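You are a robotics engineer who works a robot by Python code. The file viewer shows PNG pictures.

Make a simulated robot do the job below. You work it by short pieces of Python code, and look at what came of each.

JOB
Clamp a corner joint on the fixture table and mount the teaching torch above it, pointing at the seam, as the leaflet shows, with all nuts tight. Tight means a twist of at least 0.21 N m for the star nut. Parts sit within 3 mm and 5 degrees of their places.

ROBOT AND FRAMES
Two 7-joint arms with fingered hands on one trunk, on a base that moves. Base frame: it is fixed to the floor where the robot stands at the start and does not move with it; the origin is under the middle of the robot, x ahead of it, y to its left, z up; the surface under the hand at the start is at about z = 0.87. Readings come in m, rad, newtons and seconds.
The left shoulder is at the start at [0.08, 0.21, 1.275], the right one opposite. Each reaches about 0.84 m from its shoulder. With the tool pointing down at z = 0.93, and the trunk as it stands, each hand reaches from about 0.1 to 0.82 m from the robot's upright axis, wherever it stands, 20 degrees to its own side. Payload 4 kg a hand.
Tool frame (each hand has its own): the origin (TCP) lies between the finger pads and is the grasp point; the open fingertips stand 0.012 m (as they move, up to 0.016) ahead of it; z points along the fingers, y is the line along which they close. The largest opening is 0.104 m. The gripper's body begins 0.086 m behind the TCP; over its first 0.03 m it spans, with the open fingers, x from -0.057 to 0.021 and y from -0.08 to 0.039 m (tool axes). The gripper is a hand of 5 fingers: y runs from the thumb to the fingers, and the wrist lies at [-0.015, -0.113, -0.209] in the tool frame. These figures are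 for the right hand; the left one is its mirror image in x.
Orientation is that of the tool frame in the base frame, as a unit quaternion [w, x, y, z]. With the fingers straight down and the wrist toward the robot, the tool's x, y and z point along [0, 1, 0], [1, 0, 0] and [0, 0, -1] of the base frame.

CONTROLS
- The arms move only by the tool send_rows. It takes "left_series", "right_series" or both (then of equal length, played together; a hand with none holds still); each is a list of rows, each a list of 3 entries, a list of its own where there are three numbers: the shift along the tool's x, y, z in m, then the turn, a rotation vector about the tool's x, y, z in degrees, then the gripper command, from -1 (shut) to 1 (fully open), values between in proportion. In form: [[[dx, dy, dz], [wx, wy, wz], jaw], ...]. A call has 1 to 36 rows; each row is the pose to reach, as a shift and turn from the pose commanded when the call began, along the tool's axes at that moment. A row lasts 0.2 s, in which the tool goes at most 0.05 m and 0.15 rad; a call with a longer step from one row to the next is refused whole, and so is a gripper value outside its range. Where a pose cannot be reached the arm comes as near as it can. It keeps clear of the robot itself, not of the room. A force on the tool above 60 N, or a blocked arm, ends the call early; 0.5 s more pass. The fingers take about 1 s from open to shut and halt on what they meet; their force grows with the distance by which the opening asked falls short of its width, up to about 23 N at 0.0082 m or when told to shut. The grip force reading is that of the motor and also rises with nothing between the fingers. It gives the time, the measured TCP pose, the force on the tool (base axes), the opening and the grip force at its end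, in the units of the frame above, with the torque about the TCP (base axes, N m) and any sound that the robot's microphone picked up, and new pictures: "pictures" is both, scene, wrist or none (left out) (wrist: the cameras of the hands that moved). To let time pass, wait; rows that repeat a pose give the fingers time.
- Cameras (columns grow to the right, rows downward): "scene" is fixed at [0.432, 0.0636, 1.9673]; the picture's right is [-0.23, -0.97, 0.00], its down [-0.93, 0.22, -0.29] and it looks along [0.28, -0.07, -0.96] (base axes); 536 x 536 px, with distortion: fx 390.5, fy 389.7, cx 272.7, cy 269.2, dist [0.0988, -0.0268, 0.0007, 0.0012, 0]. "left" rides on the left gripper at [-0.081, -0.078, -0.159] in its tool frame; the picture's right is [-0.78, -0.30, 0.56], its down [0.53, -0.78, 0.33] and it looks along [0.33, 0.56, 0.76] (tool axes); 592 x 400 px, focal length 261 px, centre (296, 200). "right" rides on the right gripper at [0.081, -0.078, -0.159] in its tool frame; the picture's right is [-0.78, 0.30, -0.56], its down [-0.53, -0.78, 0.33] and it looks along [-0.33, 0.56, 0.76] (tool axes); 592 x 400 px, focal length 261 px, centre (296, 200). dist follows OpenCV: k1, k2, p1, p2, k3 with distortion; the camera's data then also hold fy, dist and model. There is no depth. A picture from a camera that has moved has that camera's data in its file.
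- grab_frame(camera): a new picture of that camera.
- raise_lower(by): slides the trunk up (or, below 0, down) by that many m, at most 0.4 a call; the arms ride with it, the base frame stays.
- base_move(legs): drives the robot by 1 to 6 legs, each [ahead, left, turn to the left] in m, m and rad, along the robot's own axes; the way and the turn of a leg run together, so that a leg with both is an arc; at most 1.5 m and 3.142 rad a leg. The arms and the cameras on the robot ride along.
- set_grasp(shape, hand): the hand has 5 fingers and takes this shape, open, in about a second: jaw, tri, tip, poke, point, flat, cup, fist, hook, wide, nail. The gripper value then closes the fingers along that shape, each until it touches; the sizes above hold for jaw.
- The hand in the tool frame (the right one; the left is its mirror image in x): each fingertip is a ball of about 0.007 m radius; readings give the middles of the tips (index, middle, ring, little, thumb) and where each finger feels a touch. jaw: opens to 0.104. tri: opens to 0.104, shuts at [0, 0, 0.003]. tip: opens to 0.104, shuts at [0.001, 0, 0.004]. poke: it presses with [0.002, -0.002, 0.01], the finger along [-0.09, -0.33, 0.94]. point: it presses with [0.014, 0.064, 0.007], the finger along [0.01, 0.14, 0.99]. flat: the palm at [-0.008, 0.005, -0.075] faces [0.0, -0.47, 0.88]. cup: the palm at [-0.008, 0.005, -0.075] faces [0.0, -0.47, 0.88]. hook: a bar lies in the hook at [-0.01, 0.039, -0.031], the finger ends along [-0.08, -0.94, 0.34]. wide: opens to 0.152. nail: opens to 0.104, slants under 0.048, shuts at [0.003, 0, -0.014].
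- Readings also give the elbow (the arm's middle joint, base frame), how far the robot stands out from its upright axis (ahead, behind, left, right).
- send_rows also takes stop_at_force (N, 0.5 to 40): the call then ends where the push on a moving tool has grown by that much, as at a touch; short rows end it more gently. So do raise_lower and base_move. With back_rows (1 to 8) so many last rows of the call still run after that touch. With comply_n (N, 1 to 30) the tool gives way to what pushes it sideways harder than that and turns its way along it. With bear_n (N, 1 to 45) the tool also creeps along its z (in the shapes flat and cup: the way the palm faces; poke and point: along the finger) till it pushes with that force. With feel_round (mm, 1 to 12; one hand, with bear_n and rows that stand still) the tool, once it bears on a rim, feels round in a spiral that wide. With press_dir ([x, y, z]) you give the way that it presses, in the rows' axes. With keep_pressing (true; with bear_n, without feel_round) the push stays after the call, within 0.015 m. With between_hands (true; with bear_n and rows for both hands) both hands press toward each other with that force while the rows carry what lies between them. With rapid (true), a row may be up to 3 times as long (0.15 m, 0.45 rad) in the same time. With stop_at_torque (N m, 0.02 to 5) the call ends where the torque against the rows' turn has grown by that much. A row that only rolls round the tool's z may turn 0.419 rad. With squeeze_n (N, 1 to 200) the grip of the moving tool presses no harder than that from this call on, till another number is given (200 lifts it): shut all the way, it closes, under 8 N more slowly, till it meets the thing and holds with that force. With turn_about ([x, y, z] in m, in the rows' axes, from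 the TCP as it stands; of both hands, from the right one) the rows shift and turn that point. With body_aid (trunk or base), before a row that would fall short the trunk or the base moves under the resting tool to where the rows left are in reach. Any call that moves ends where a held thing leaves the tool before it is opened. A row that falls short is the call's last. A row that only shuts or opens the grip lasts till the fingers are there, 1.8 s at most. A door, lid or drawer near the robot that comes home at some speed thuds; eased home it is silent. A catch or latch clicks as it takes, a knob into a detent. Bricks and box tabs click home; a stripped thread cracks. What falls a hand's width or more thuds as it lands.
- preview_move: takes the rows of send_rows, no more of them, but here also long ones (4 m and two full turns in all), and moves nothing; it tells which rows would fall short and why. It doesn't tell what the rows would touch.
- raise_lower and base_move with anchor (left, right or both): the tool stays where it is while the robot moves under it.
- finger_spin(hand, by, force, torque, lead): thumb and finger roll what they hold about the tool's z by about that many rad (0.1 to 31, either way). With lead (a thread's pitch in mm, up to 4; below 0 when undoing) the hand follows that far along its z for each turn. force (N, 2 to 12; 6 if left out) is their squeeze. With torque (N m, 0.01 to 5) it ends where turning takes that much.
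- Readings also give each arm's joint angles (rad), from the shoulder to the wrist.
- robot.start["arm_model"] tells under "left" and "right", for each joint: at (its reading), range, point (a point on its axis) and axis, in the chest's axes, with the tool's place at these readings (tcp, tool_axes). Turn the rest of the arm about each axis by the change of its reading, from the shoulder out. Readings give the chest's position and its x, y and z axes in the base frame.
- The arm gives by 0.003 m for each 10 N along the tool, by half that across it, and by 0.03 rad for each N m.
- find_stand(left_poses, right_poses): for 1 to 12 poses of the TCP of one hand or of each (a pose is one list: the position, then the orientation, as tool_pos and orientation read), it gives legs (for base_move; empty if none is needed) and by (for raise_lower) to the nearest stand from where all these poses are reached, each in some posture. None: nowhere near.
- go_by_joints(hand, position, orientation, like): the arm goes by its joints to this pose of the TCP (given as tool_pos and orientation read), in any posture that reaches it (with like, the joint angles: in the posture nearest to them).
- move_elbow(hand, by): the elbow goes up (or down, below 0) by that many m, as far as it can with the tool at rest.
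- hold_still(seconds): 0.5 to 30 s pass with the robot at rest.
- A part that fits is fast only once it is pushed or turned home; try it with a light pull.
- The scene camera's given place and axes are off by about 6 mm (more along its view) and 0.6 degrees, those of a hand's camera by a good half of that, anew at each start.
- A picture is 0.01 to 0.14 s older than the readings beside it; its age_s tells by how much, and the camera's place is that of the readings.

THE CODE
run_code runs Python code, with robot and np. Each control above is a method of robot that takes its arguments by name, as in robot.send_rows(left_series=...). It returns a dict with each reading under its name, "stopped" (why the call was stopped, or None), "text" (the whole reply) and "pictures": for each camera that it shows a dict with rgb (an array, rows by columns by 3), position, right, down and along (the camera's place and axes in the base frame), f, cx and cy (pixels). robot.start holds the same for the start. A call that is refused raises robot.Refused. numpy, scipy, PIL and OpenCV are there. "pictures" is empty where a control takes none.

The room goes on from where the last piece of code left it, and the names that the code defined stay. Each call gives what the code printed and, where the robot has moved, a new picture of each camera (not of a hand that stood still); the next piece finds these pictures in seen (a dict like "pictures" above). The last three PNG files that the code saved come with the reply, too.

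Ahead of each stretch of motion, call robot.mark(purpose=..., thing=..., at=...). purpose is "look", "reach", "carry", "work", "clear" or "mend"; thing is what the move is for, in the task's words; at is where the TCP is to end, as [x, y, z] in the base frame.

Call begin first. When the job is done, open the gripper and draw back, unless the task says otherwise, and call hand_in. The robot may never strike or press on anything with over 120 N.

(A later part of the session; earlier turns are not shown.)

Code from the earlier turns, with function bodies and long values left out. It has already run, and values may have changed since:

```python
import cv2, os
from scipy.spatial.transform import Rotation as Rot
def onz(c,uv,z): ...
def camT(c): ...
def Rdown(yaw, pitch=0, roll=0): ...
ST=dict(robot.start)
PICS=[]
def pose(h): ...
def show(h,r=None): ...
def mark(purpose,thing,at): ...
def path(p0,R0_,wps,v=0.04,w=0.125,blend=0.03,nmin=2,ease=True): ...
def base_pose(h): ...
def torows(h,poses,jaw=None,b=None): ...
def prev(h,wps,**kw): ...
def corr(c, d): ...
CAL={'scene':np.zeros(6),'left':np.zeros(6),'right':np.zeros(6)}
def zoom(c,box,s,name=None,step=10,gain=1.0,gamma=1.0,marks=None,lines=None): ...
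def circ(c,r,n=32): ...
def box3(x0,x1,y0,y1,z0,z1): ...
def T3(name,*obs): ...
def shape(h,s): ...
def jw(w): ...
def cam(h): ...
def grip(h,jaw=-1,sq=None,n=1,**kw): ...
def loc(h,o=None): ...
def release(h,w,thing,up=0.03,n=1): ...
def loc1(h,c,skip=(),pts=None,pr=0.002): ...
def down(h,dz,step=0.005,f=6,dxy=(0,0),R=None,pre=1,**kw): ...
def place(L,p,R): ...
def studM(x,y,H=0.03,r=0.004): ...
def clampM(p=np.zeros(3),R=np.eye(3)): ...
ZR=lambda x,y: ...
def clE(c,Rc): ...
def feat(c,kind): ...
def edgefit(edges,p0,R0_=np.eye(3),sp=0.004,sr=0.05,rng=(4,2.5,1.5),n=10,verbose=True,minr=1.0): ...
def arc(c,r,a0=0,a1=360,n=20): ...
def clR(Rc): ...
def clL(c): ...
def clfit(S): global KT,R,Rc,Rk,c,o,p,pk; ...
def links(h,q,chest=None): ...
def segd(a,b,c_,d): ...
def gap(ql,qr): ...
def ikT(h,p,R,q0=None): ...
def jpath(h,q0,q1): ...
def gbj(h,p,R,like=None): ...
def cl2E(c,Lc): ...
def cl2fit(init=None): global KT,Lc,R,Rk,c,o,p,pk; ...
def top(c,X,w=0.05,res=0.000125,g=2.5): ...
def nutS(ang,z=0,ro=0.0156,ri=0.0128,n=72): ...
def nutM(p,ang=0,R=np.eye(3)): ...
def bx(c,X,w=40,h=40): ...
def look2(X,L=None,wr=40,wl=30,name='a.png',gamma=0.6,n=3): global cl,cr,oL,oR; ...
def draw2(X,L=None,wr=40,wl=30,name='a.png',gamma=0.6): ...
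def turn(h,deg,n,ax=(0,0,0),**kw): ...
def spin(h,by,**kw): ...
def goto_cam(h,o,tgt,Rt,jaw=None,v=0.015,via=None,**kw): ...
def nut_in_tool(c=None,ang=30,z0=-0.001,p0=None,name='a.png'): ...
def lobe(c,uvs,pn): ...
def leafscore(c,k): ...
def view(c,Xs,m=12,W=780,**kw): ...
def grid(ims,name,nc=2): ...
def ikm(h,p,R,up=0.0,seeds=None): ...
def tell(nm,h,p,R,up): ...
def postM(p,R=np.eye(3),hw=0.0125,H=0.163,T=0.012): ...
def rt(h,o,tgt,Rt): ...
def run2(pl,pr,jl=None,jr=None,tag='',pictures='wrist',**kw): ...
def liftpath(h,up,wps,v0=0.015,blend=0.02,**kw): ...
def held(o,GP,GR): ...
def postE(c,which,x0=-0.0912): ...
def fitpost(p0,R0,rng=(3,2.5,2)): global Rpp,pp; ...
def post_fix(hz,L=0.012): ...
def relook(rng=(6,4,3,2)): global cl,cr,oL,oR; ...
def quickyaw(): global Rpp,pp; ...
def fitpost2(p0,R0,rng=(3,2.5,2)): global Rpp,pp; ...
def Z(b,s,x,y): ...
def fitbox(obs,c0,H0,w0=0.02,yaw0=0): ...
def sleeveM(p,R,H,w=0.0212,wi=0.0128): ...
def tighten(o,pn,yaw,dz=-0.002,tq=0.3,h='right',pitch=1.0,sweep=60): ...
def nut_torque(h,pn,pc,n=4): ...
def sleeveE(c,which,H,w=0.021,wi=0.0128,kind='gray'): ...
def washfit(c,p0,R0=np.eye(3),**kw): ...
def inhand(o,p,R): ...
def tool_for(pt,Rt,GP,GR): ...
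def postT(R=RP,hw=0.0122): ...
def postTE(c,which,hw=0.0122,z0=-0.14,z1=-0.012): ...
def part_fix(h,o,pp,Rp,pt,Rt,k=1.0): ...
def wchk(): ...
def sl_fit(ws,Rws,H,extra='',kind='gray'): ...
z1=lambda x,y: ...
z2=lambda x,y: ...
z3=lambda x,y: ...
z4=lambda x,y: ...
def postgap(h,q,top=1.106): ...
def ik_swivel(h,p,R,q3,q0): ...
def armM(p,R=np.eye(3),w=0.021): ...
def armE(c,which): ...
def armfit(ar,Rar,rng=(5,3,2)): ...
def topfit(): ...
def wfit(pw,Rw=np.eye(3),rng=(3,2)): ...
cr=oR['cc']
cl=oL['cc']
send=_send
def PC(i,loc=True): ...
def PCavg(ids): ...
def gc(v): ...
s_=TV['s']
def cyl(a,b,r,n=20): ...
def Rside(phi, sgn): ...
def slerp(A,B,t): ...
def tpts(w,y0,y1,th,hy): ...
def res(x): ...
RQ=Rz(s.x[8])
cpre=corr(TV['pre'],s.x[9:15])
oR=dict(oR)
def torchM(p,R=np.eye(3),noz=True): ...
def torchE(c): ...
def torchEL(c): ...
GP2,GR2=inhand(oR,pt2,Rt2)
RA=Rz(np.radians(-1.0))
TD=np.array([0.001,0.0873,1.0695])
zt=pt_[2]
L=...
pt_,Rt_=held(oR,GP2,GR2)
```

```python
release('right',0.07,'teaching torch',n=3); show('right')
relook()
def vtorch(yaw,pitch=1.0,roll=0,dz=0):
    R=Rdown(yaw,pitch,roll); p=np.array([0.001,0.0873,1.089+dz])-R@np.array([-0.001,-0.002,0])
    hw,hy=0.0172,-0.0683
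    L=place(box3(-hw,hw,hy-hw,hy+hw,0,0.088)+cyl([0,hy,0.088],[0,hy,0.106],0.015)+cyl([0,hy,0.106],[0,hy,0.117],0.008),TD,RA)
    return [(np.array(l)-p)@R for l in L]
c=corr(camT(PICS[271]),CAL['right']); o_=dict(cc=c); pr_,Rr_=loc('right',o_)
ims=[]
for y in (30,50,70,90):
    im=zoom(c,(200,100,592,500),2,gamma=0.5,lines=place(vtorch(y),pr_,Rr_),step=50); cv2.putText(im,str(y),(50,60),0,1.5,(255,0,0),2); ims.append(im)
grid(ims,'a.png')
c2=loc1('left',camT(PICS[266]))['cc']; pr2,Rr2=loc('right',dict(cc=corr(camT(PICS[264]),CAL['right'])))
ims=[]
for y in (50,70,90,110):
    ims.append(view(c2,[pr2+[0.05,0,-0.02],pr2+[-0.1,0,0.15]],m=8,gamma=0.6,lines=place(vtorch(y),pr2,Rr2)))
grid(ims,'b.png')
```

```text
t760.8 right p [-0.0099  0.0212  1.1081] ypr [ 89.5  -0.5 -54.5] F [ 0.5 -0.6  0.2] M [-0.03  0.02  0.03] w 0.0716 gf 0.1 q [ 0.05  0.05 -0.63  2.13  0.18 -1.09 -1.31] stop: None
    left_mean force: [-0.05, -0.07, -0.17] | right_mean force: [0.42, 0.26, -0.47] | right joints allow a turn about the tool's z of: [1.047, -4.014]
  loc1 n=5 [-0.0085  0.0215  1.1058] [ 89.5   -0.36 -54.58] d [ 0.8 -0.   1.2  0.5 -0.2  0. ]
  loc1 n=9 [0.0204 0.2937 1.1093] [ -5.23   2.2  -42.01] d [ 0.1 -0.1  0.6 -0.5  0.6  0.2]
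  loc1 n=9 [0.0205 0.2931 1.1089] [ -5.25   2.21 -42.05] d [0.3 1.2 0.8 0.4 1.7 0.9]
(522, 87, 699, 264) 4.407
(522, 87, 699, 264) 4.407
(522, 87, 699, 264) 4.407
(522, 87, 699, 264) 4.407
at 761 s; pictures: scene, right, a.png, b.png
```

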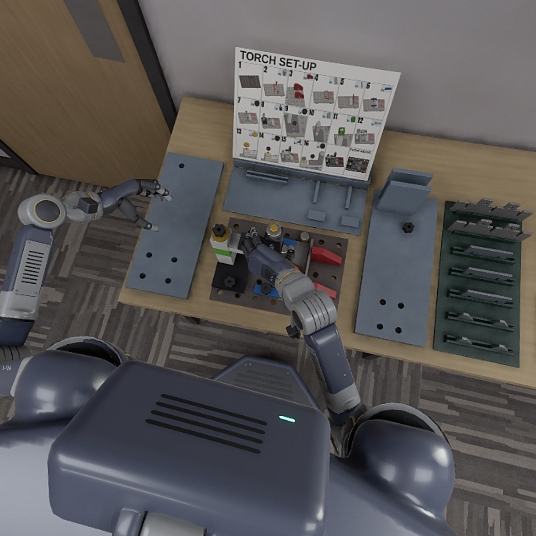

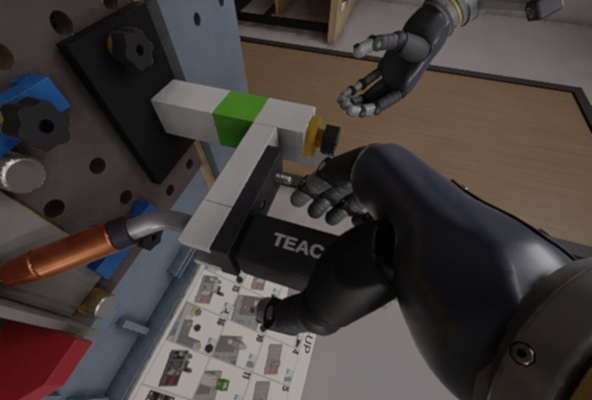

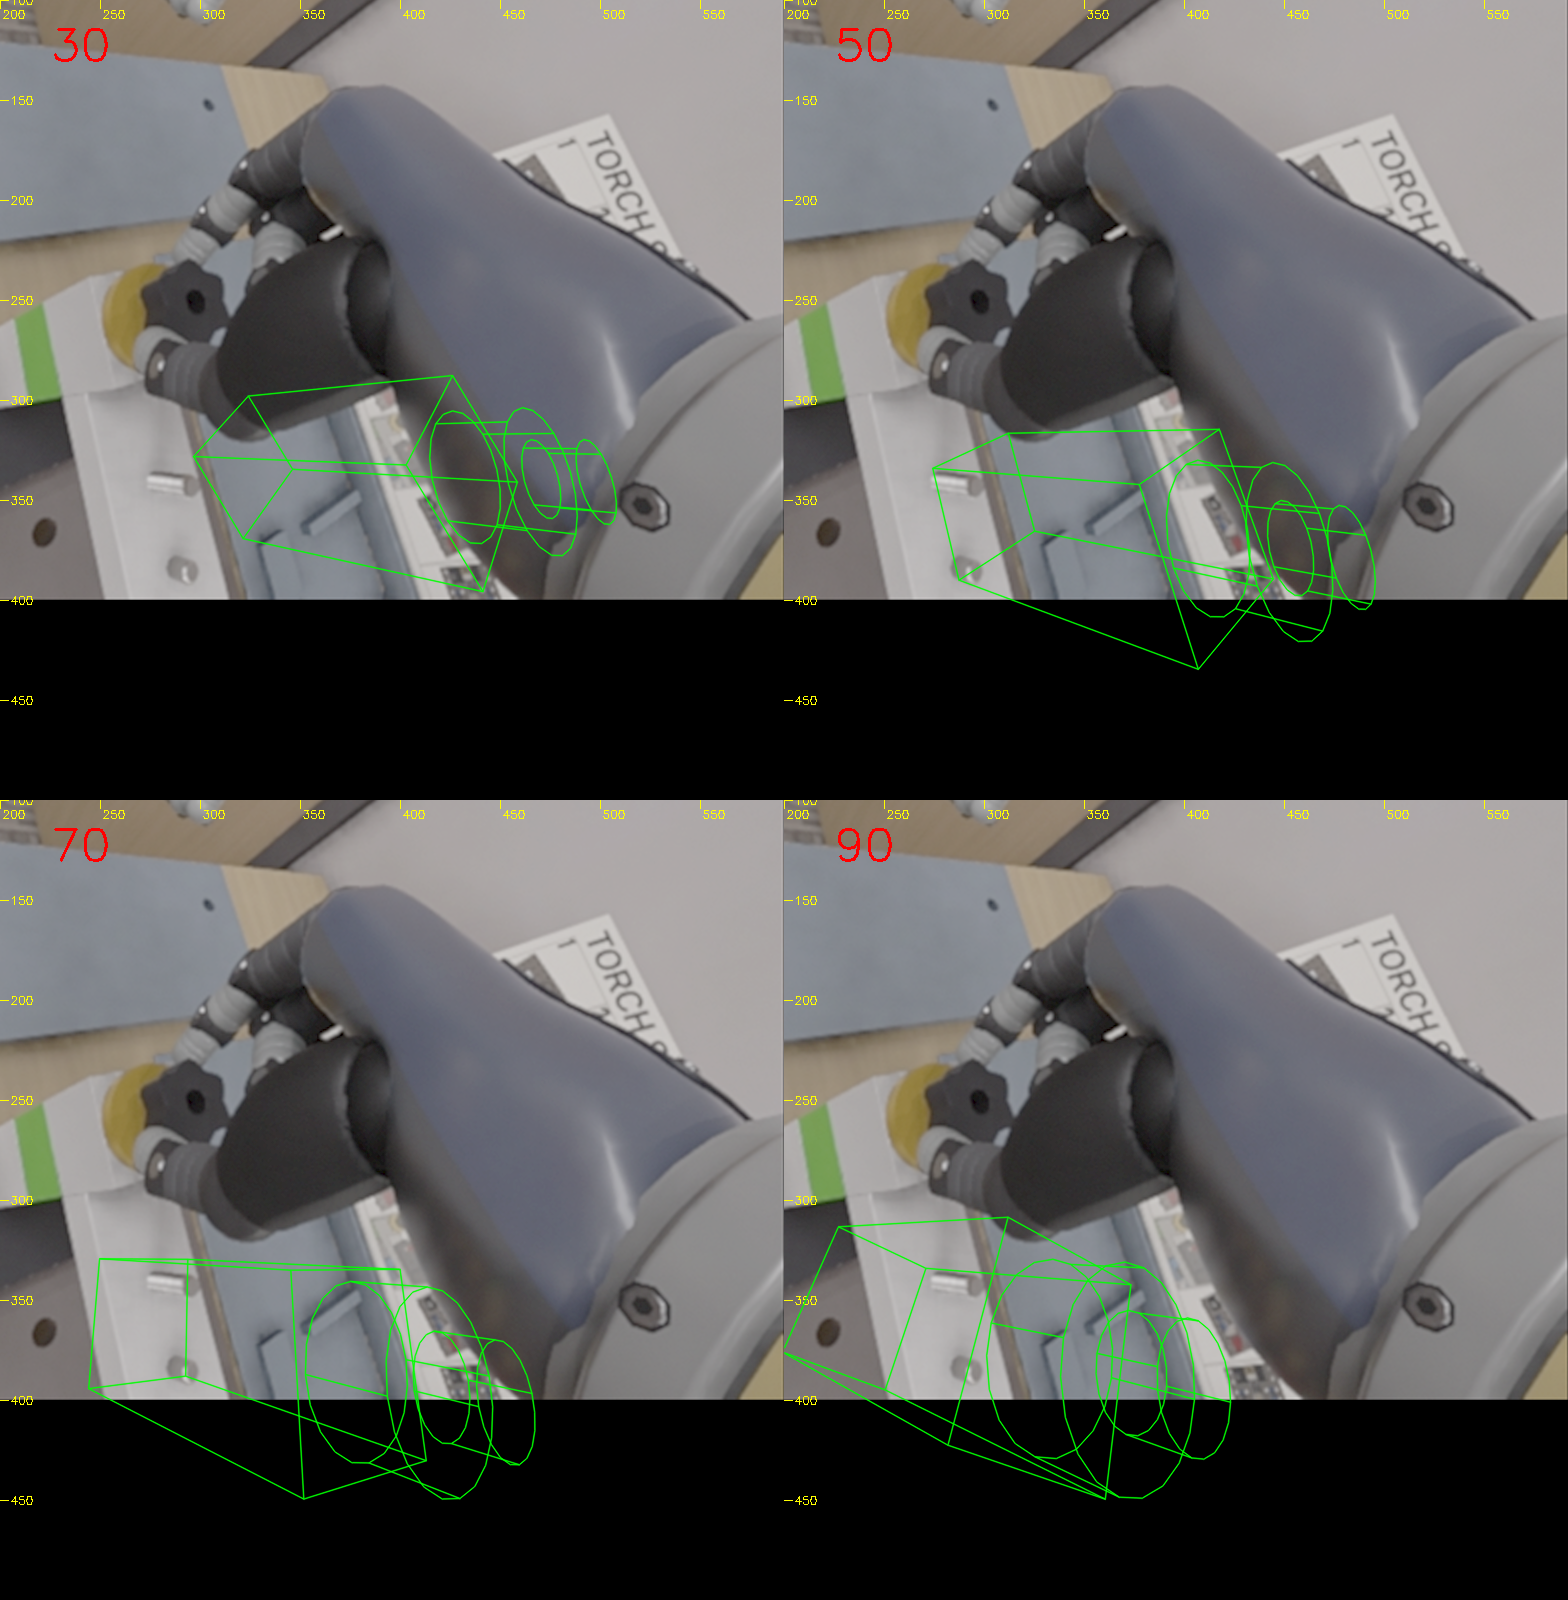

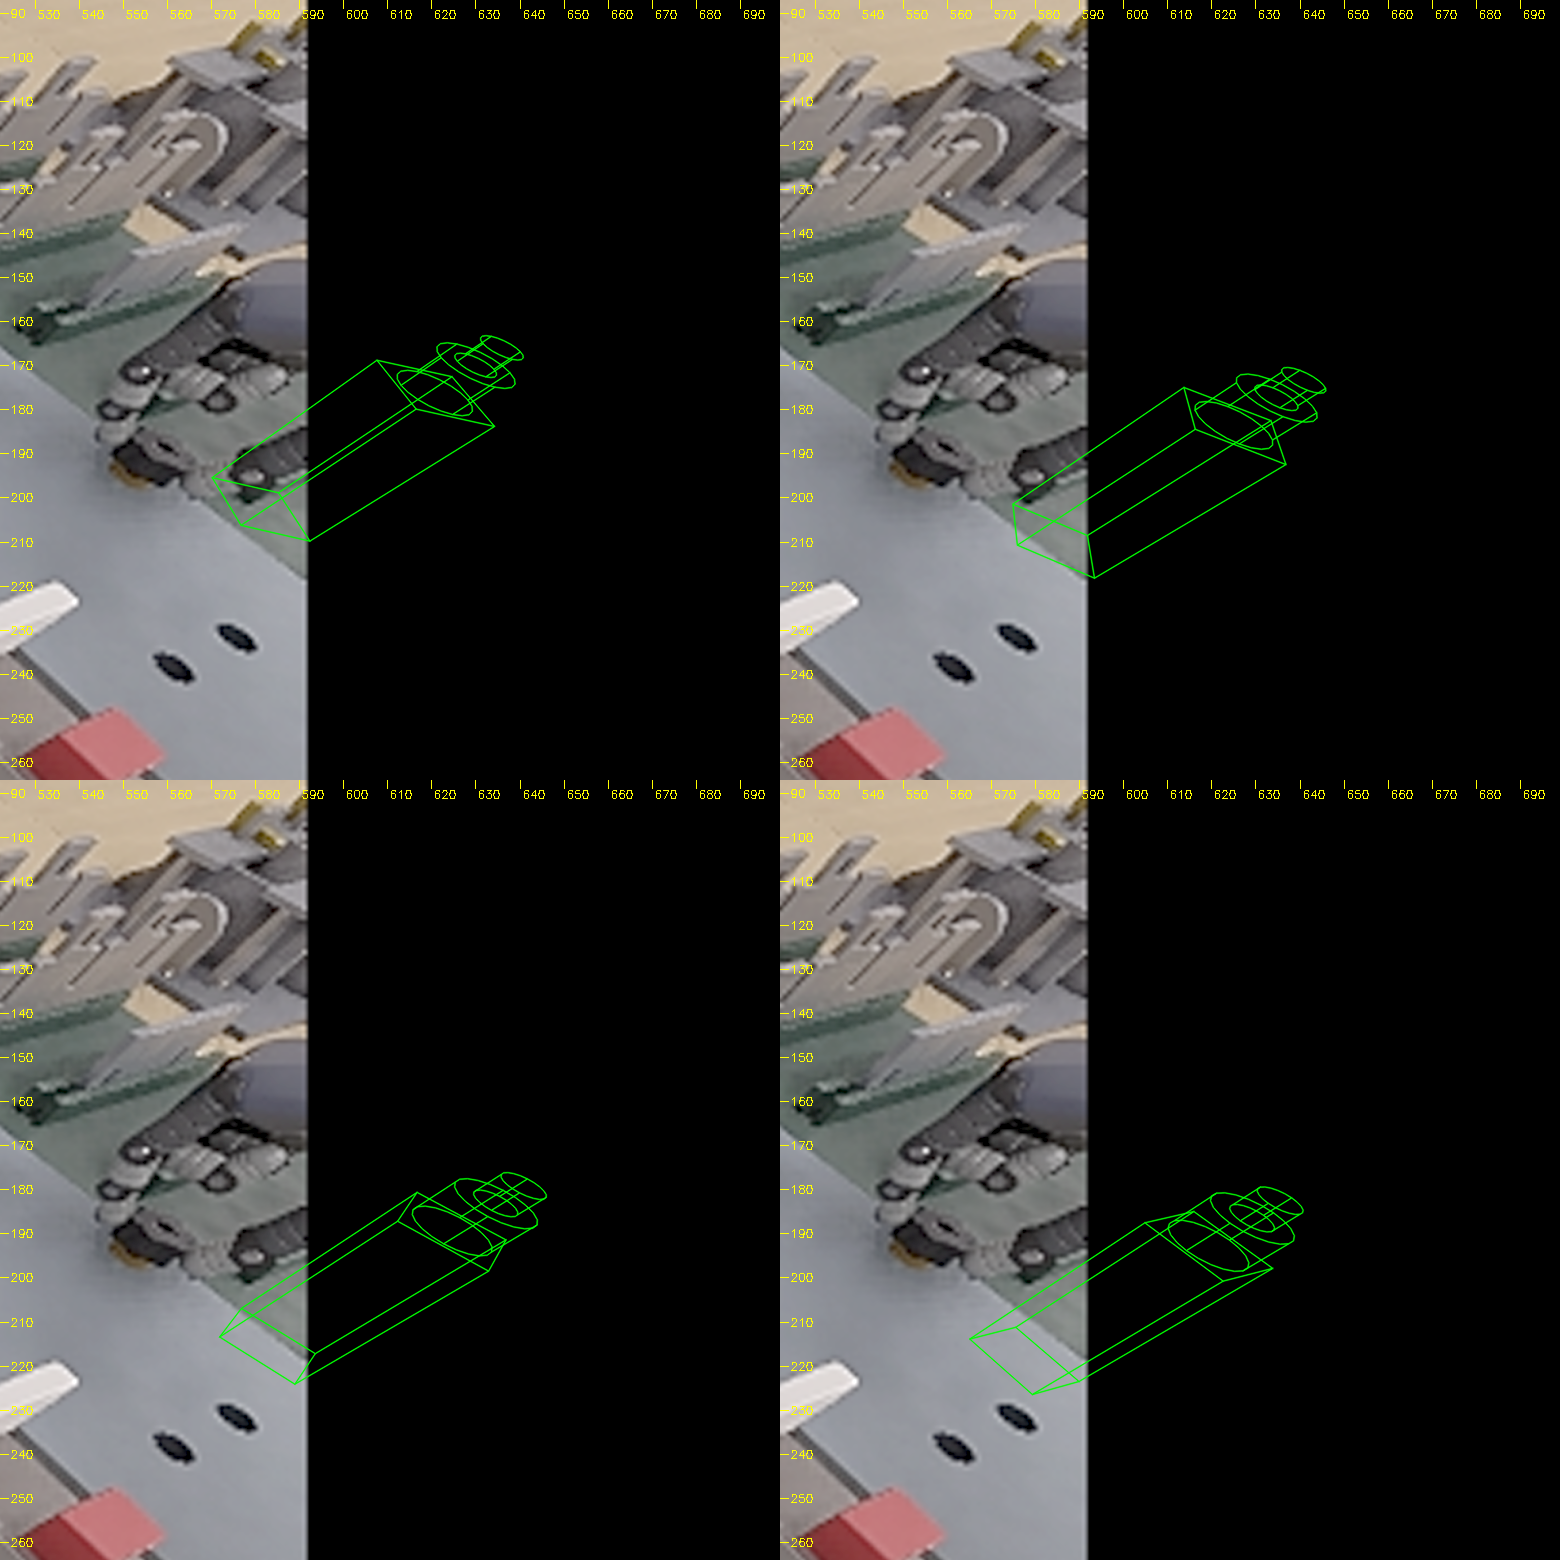

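```python
for up in (0,0.05):
  for y in (120,135,150,165,180):
    tell('y%d'%y,'right',np.array([0.001,0.0873,1.09]),Rdown(y,1,0),up)
for y in (18,48,78): tell('E y%d'%y,'right',np.array([0.2044,-0.3419,0.891]),Rdown(y,1,0),0)
for y in (-40,-20,0,20,40): tell('L y%d'%y,'left',np.array([0.001,0.0873,1.09]),Rdown(y,1,0),0)
# side view of the hand: the left hand seen by the right camera, and right hand in older left pictures
print([(i,PICS[i]['cam'],PICS[i]['tag'],np.round(camT(PICS[i])['position'],2).tolist()) for i in range(226,256)])
```

```text
y120                   up 0.00 [ 0.03  1.13 -1.03  1.09  1.54 -1.54 -1.18] 0.0 0.0 elbow [-0.11 -0.24  1.22] margin 0.47
y135                   up 0.00 [-0.07  1.2  -1.03  0.91  1.61 -1.67 -1.45] 0.0 0.0 elbow [-0.1  -0.21  1.24] margin 0.33
y150                   up 0.00 [-0.18  1.26 -1.03  0.73  1.62 -1.81 -1.72] 0.0 0.0 elbow [-0.09 -0.18  1.26] margin 0.20
y165                   up 0.00 [-0.3   1.32 -1.02  0.54  1.57 -1.94 -2.01] 0.0 0.0 elbow [-0.09 -0.14  1.27] margin 0.07
y180                   up 0.00 [-0.07  0.46 -0.33  1.22  0.83 -1.43 -2.57] 0.168 0.909 elbow [-0.25 -0.21  1.08] margin 0.43
y120                   up 0.05 [ 0.01  1.03 -1.02  1.04  1.46 -1.5  -1.26] 0.0 0.0 elbow [-0.12 -0.23  1.25] margin 0.51
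y135                   up 0.05 [-0.09  1.11 -1.02  0.86  1.53 -1.62 -1.54] 0.0 0.0 elbow [-0.11 -0.21  1.27] margin 0.38
y150                   up 0.05 [-0.21  1.17 -0.99  0.66  1.52 -1.76 -1.81] 0.0 0.0 elbow [-0.1  -0.17  1.28] margin 0.24
y165                   up 0.05 [-0.34  1.25 -0.99  0.45  1.48 -1.88 -2.1 ] 0.0 0.0 elbow [-0.1  -0.14  1.3 ] margin 0.13
y180                   up 0.05 [-0.48  1.31 -0.93  0.24  1.32 -1.97 -2.42] 0.0 0.001 elbow [-0.11 -0.09  1.32] margin 0.03
E y18                  up 0.00 [ 0.46  0.83 -0.34  0.55  0.74 -0.85 -0.84] 0.0 0.0 elbow [-0.19 -0.31  1.14] margin 0.51
E y48                  up 0.00 [ 0.43  1.06 -0.25  0.15  0.96 -1.05 -1.56] 0.013 0.031 elbow [-0.15 -0.32  1.19] margin 0.11
E y78                  up 0.00 [ 0.5   0.9  -0.34  0.54  0.9  -1.36 -1.78] 0.067 0.164 elbow [-0.18 -0.32  1.16] margin 0.51
L y-40                 up 0.00 [ 0.89  1.   -1.44  1.97  0.9  -1.25  0.27] 0.0 0.0 elbow [-0.22  0.42  1.19] margin 0.60
L y-20                 up 0.00 [ 0.8   0.98 -1.46  2.04  0.62 -1.42  0.73] 0.0 0.0 elbow [-0.21  0.4   1.19] margin 0.53
L y0                   up 0.00 [ 0.66  1.2  -1.61  2.03  0.58 -1.55  1.32] 0.0 0.0 elbow [-0.16  0.4   1.25] margin 0.46
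L y20                  up 0.00 [ 0.49  1.3  -1.64  1.96  0.64 -1.77  1.75] 0.0 0.0 elbow [-0.12  0.36  1.28] margin 0.24
L y40                  up 0.00 [ 0.33  1.43 -1.69  1.83  0.86 -1.88  2.15] 0.0 0.0 elbow [-0.09  0.32  1.32] margin 0.12
[(226, 'right', 'avg', [-0.08, -0.3, 1.02]), (227, 'right', 'avg', [-0.08, -0.3, 1.02]), (228, 'right', 'avg', [-0.08, -0.3, 1.04]), (229, 'right', 'avg', [-0.08, -0.3, 1.04]), (230, 'left', 'avg', [-0.01, 0.45, 1.1]), (231, 'right', '', [-0.16, -0.09, 1.27]), (232, 'left', '', [-0.07, 0.22, 1.31]), (233, 'right', 'avg', [-0.16, -0.09, 1.27]), (234, 'left', 'avg', [-0.07, 0.22, 1.31]), (235, 'right', 'avg', [-0.16, -0.09, 1.27]), (236, 'left', 'avg', [-0.08, 0.22, 1.28]), (237, 'right', 'avg', [-0.16, -0.1, 1.27]), (238, 'left', 'avg', [-0.07, 0.22, 1.13]), (239, 'left', 'avg', [0.03, 0.38, 1.06]), (240, 'left', 'avg', [0.03, 0.38, 1.06]), (241, 'right', 'avg', [-0.16, -0.09, 1.27]), (242, 'left', 'avg', [-0.08, 0.21, 1.29]), (243, 'right', 'avg', [-0.16, -0.1, 1.27]), (244, 'left', 'avg', [-0.08, 0.22, 1.18]), (245, 'left', 'avg', [0.14, 0.1, 1.13]), (246, 'left', 'avg', [0.14, 0.1, 1.13]), (247, 'left', 'avg', [0.14, 0.09, 1.06]), (248, 'left', 'avg', [0.13, 0.1, 1.05]), (249, 'right', 'avg', [-0.16, -0.09, 1.27]), (250, 'left', 'avg', [-0.08, 0.07, 1.3]), (251, 'right', 'avg', [-0.16, -0.09, 1.27]), (252, 'left', 'avg', [-0.09, 0.08, 1.28]), (253, 'right', 'avg', [-0.16, -0.09, 1.27]), (254, 'left', 'avg', [-0.08, 0.08, 1.22]), (255, 'right', 'avg', [-0.11, 0.14, 1.27])]
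at 761 s; pictures: none, as the robot has not moved
```

```python
def pair(il,ir):
    c=loc1('left',camT(PICS[il]))['cc']; o=loc1('right',camT(PICS[ir])); return c,o['pose'][0],o['pose'][1],o['cc']
A=pair(272,271); B=pair(274,273); C=pair(279,278)
ims=[]
for (c,p,R,_),ys in ((A,(110,130,150)),(B,(90,110,130)),(C,(50,70,90))):
    for y in ys:
        im=zoom(c,(412,70,612,270),2.6,gamma=0.55,lines=place(vtorch(y),p,R),step=50); cv2.putText(im,str(y),(50,60),0,1.2,(255,0,0),2); ims.append(im)
grid(ims,'a.png',3)
```

```text
loc1 n=8 [0.0207 0.2936 1.1092] [ -5.25   2.18 -42.01] d [-0.3  0.9  1.1  0.1  0.5  0.7]
  loc1 n=2 [0.0013 0.1544 1.1117] [50.13  1.02  0.03] d [ 0.3 -0.3  1.5  0.1 -0.5 -0.5]
  loc1 n=7 [0.0205 0.2938 1.1095] [ -5.24   2.2  -42.  ] d [-0.2  0.9  0.8  0.1  0.8  0.7]
  loc1 n=4 [0.0017 0.1536 1.1079] [27.82  0.59  0.62] d [ 0.5  0.4  2.2  0.3 -0.8 -0.6]
  loc1 n=9 [0.0208 0.2937 1.1092] [ -5.25   2.19 -41.99] d [ 0.   1.   0.9 -0.1  0.9  0.6]
  loc1 n=2 [0.0032 0.1493 1.1119] [-6.28  1.03  0.89] d [ 0.9 -0.   1.3  0.  -0.7 -0.7]
at 761 s; pictures: a.png
```

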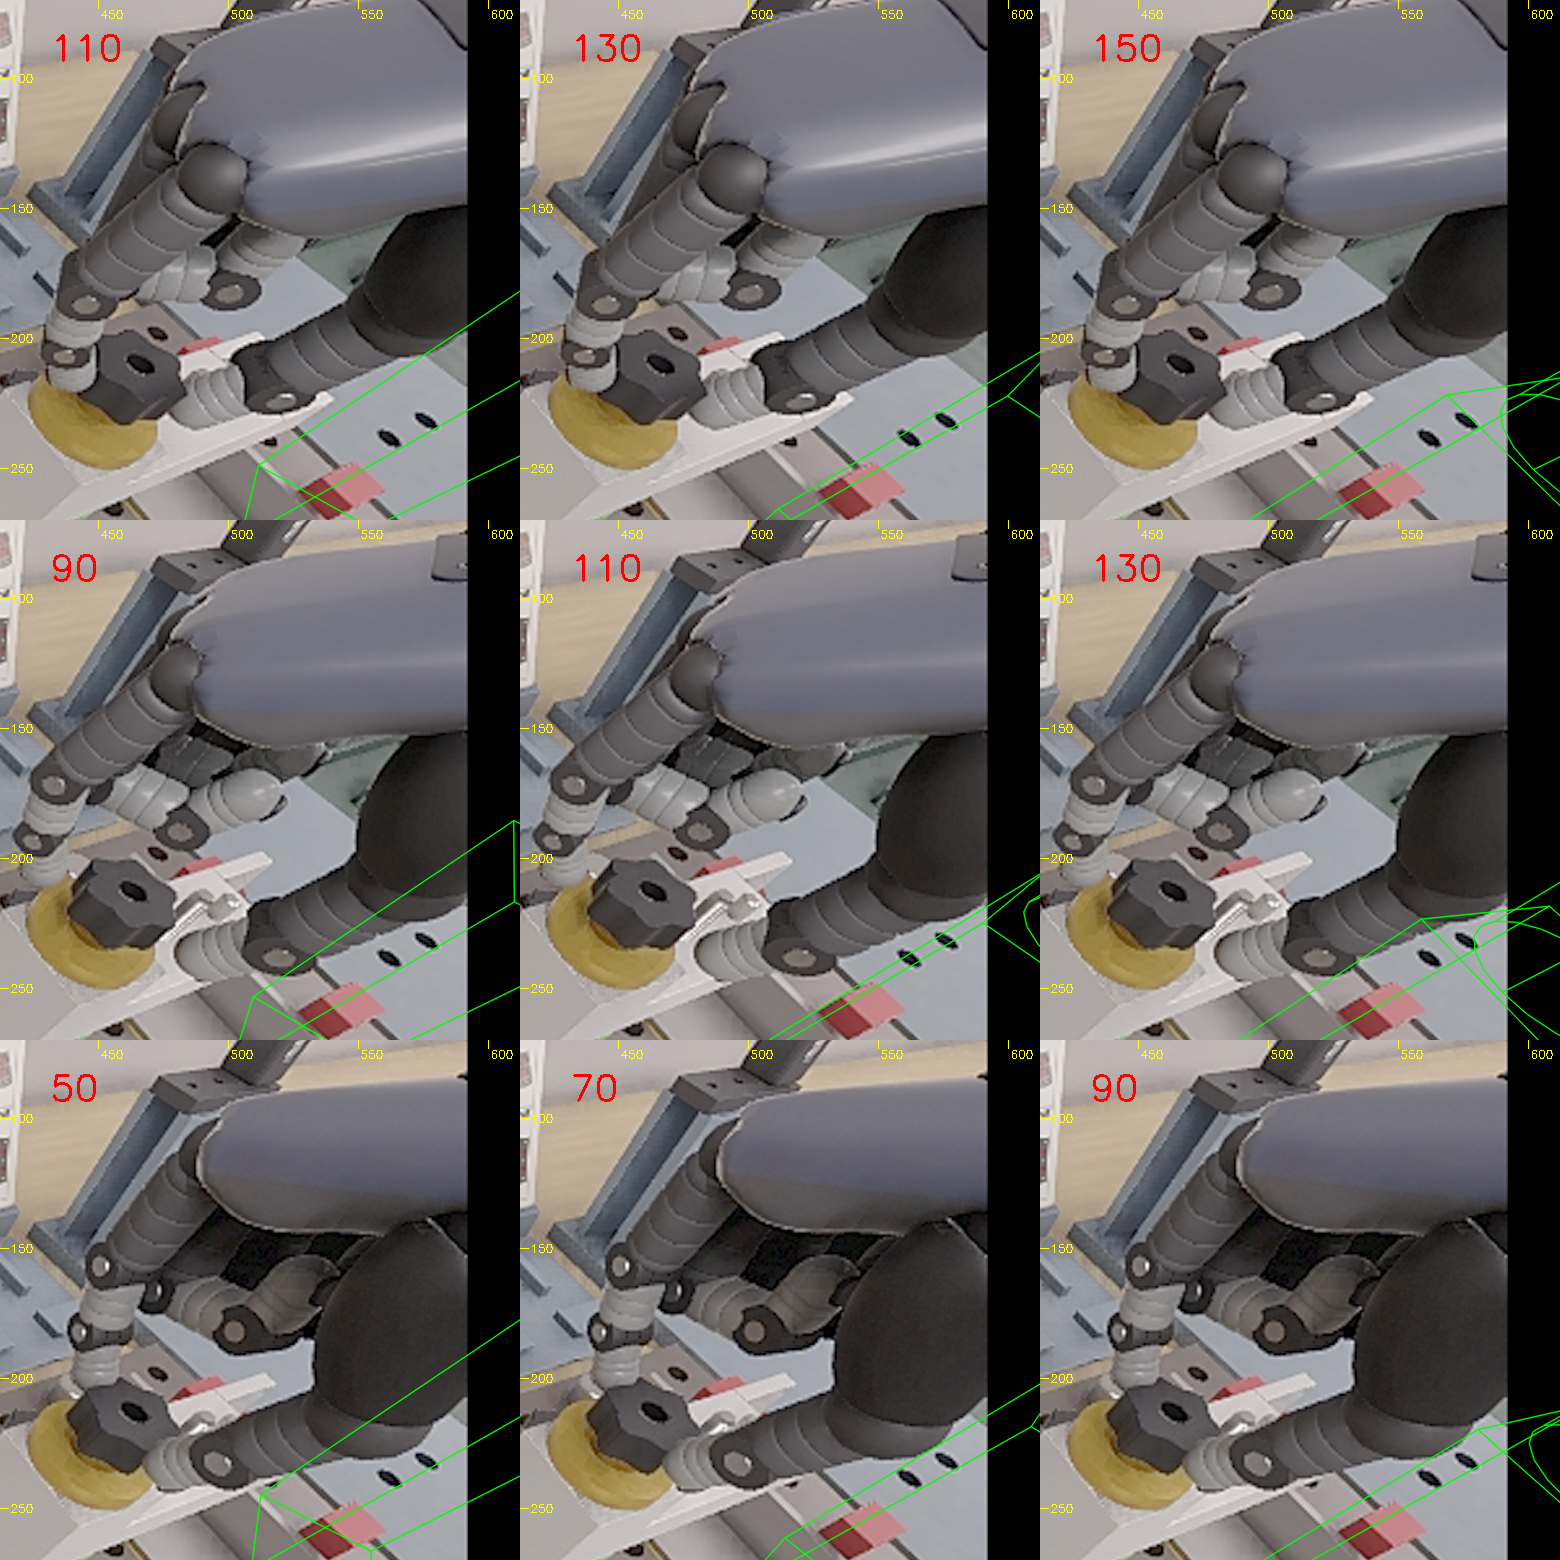

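```python
nE=T3('nutE',(cpre,(36.7,186.4)),(s_,(408.9,226.4)))
print(onz(cpre,(36.7,186.4),0.8925))
nE=onz(cpre,(36.7,186.4),0.8925)*0.5+np.array([0.2044,-0.3419,0.8925])*0.5
print(lobe(cpre,[(58,185),(48.5,170.5),(28,168),(12.5,188),(25.5,204),(47.5,201.5)],nE))
print('stand corner',onz(cpre,(195,259.5),1.0258),onz(cpre,(243,170.7),1.0258))
RE=Rdown(-48,1.5,0); hovE=nE+[-0.012,0,0.035]
p0,R0b=base_pose('right')
Rm=RQ@Rside(40,1)
wps=[(p0+[-0.03,0,0.018],R0b),(p0+[-0.06,-0.003,0.032],Rm),(np.array([-0.055,-0.09,1.135]),slerp(Rm,RE,0.2)),(np.array([0.13,-0.31,1.0]),slerp(Rm,RE,0.9)),(hovE,RE)]
prev('right',wps,w=0.14,blend=0.02)
for p,R in wps: tell('w','right',p,R,0)
```

```text
nutE [ 0.2034 -0.3425  0.8942] [[0.2, 0.2], [-0.0, 0.0]]
[ 0.2042 -0.342   0.8925]
(np.float64(-17.463240779892054), array([44.2, 42.1, 35.4, 44.1, 45.4, 43.4]))
stand corner [ 0.2502 -0.35    1.0258] [ 0.2486 -0.2482  1.0258]
23 every row is in reach
right fingertips at the last pose, as now bent (base frame): [[0.793, -0.461, 0.922], [0.776, -0.466, 0.922], [0.762, -0.472, 0.925], [0.747, -0.478, 0.939], [0.763, -0.382, 0.921]]
w                      up 0.00 [-0.2   0.01 -0.42  2.22  0.12 -1.16 -1.27] 0.0 0.0 elbow [-0.38 -0.22  1.06] margin 0.34
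w                      up 0.00 [-0.07  0.23 -0.55  2.27  0.27 -1.54 -1.01] 0.0 0.0 elbow [-0.32 -0.22  1.06] margin 0.30
w                      up 0.00 [-0.17  0.   -0.11  2.41  0.2  -1.46 -0.9 ] 0.0 0.0 elbow [-0.39 -0.22  1.06] margin 0.15
w                      up 0.00 [-0.62  0.67  1.06  1.46 -0.73 -1.05  0.14] 0.0 0.0 elbow [-0.24 -0.09  1.12] margin 0.96
w                      up 0.00 [ 0.1   0.69  0.01  0.87 -0.49 -1.08  0.85] 0.0 0.0 elbow [-0.2  -0.23  1.11] margin 0.84
at 761 s; pictures: scene
```

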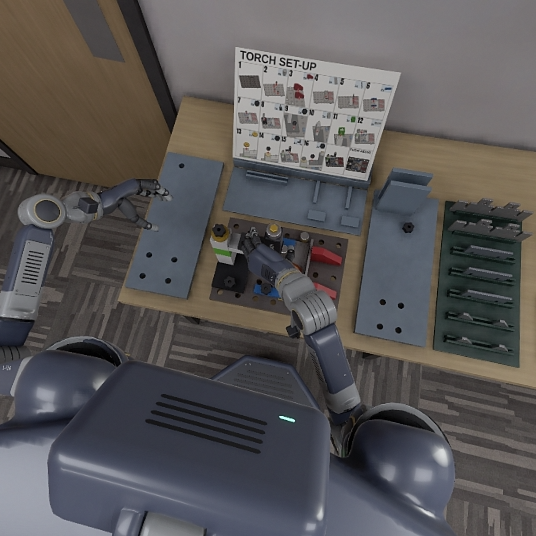

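```python
ps=path(p0,R0b,wps,w=0.14,blend=0.02)
tips=np.array(ST['right_fingertips'])
def dbox(X,lo,hi): return np.linalg.norm(np.maximum(np.maximum(np.array(lo)-X,X-np.array(hi)),0),axis=-1)
dm=[dbox(p+tips@R.T,[-0.018,0.001,1.06],[0.018,0.037,1.187]).min()-0.008 for p,R in ps]
ds=[dbox(p+np.r_[tips,[[0.081,-0.078,-0.159],[-0.05,0.04,-0.05]]]@R.T,[0.249,-0.351,0.87],[0.31,-0.245,1.027]).min()-0.008 for p,R in ps]
print(np.round(dm[:10],3),np.round(ds[-8:],3))
if min(dm)>0.008 and min(ds)>0.01:
    mark('reach','star nut',nE)
    r=send('right',ps)
    shape('right','tip')
    look2(nE,nutM(nE,-17),wr=60,wl=30)
```

```text
[0.016 0.018 0.023 0.018 0.005 0.016 0.041 0.06  0.081 0.103] [0.121 0.106 0.092 0.078 0.06  0.038 0.024 0.022]
at 761 s; pictures: none, as the robot has not moved
```

```python
wps=[(p0+[-0.03,0,0.016],R0b),(p0+[-0.07,0.002,0.028],Rm),(np.array([-0.07,-0.06,1.13]),slerp(Rm,RE,0.17)),(np.array([0.13,-0.31,1.0]),slerp(Rm,RE,0.9)),(hovE,RE)]
ps=path(p0,R0b,wps,w=0.14,blend=0.015)
dm=[dbox(p+tips@R.T,[-0.018,0.001,1.06],[0.018,0.037,1.187]).min()-0.008 for p,R in ps]
r0=robot.preview_move(right_series=torows('right',ps)); print(len(ps),np.round(dm[:10],3),r0['text'][:150])
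if min(dm)>0.012 and 'every row' in r0['text']:
    mark('reach','star nut',nE)
    r=send('right',ps)
    shape('right','tip')
    look2(nE,nutM(nE,-17),wr=60,wl=30)
```

```text
23 [0.016 0.019 0.03  0.03  0.016 0.012 0.032 0.043 0.064 0.088] every row is in reach
right fingertips at the last pose, as now bent (base frame): [[0.793, -0.461, 0.922], [0.776, -0.466, 0.922], [0.762, -0.472, 0.
t765.9 right p [ 0.19   -0.3421  0.9245] ypr [-48.1   1.4  -0.2] F [ 0.2 -0.1 -0.2] M [0.01 0.   0.02] w 0.0717 gf 0.1 q [ 0.21  0.68 -0.21  0.91 -0.38 -1.12  0.91] stop: None
    right joints allow a turn about the tool's z of: [0.873, -1.745]
    meas-cmd mm [-2.4 -0.1 -3. ]  fk-cmd [-3.5  0.8 -0.1]
tip 0.104 [[0.0002, 0.0575, 0.0019], [-0.0076, -0.0029, -0.0445], [-0.0247, -0.0081, -0.0504], [-0.036, -0.0101, -0.0557], [0.0001, -0.0588, 0.0022]]
  loc1 n=0 [ 0.1898 -0.3414  0.9246] [-48.04   1.3    0.1 ] d [0. 0. 0. 0. 0. 0.]
  loc1 n=10 [0.0204 0.2934 1.1092] [ -5.24   2.21 -42.01] d [-0.1  0.1  0.8 -0.9  0.2  0.2]
at 767 s; pictures: scene, right, a.png
```

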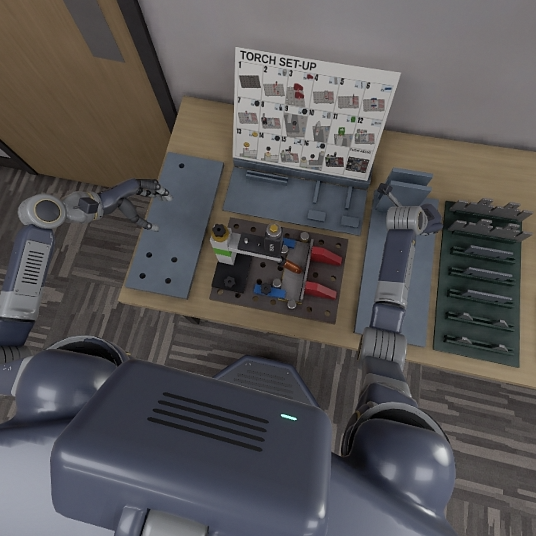

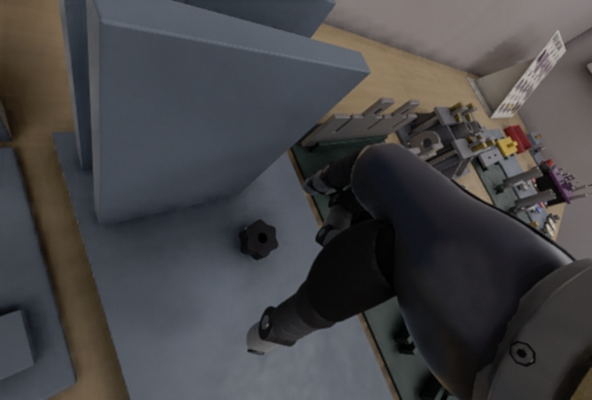

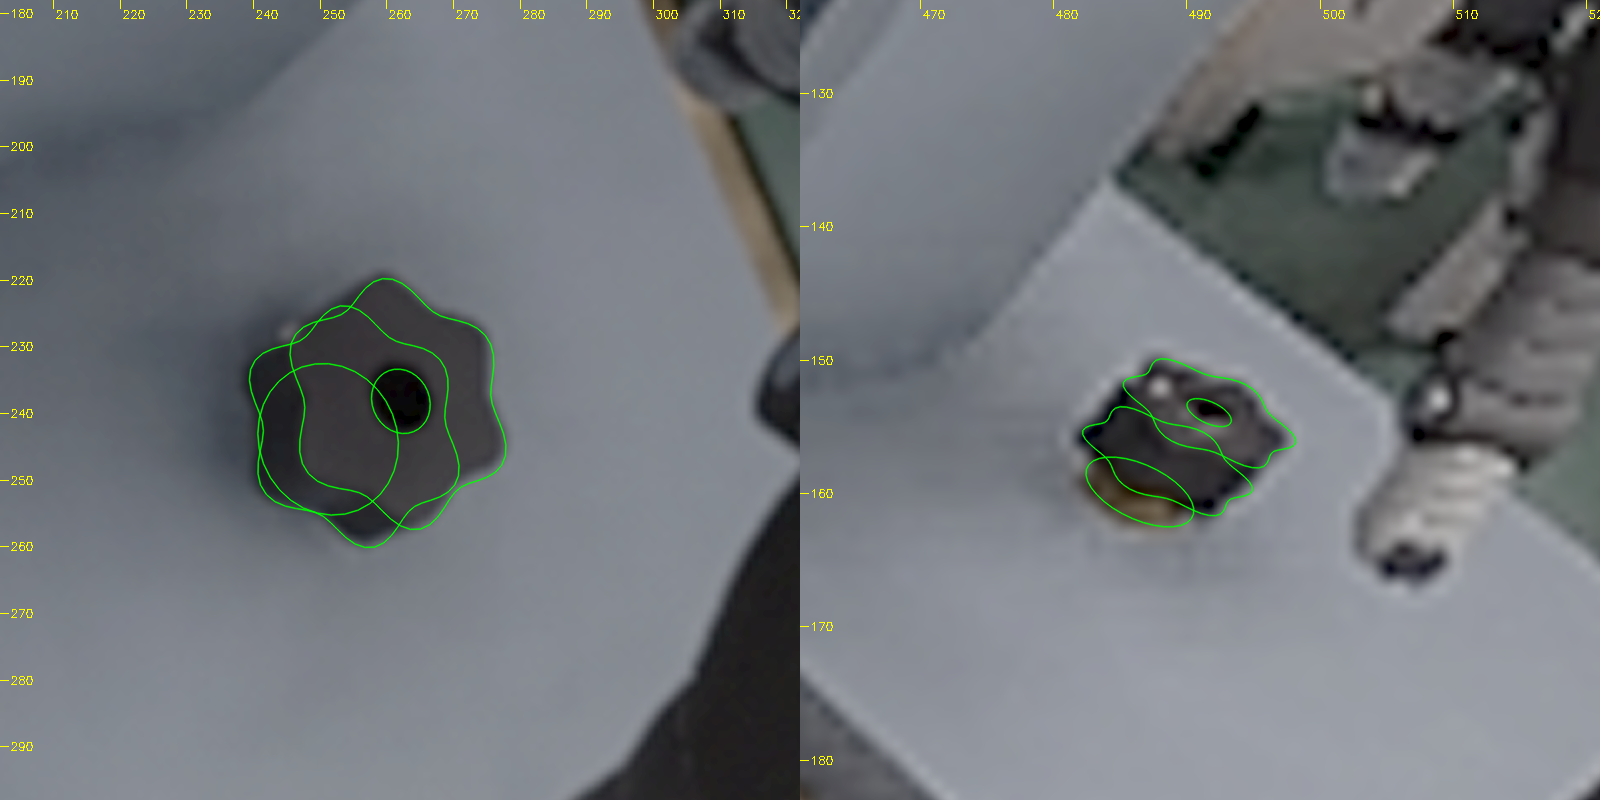

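```python
mark('reach','star nut',nE)
r=goto_cam('right',oR,nE-[0,0,0.0015],Rdown(-47.5,1.5,0),jaw=jw(0.042),via=0.013,stop_at_force=6)
if r['stopped'] is None:
    r=grip('right',-1,sq=10)
look2(nE,None,wr=45,wl=30)
```

```text
t768.9 right p [ 0.2061 -0.3411  0.8912] ypr [-47.5   1.4   0. ] F [ 0.5 -0.1 -0.1] M [0.01 0.   0.  ] w 0.0409 gf 0.0 q [ 0.19  0.73 -0.21  0.71 -0.4  -0.99  0.98] stop: None
    right joints allow a turn about the tool's z of: [0.524, -1.571]
    meas-cmd mm [ 0.1  1.4 -1.7]  fk-cmd [-1.7  0.5  1.3]
t770.4 right p [ 0.2061 -0.3411  0.8913] ypr [-47.5   1.4   0. ] F [ 0.6 -0.5 -0.1] M [-0.01 -0.04  0.03] w 0.0268 gf 9.8 q [ 0.19  0.73 -0.21  0.71 -0.4  -0.99  0.98] stop: None
    left_mean force: [-0.08, 0.17, -0.14] | right_mean force: [-0.04, -0.07, 0.24] | right_touch: [[0.0014, 0.0162, 0.0032], -, -, -, [-0.0019, -0.0149, 0.0025]] | right joints allow a turn about the tool's z of: [0.524, -1.571]
    meas-cmd mm [-0.   0.9 -1. ]  fk-cmd [-1.8  0.   1.8]
    tips [[-0.0002, 0.0211, 0.0042], [-0.0082, -0.0042, -0.0532], [-0.0255, -0.0082, -0.0607], [-0.0361, -0.0077, -0.0667], [-0.0012, -0.0194, 0.003]]
  loc1 n=0 [ 0.2059 -0.3414  0.8899] [-47.36   1.37   0.06] d [0. 0. 0. 0. 0. 0.]
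  loc1 n=10 [0.0205 0.2933 1.1092] [ -5.24   2.21 -42.02] d [-0.1  0.1  0.8 -0.9  0.2  0.3]
at 770 s; pictures: scene, right, a.png
```

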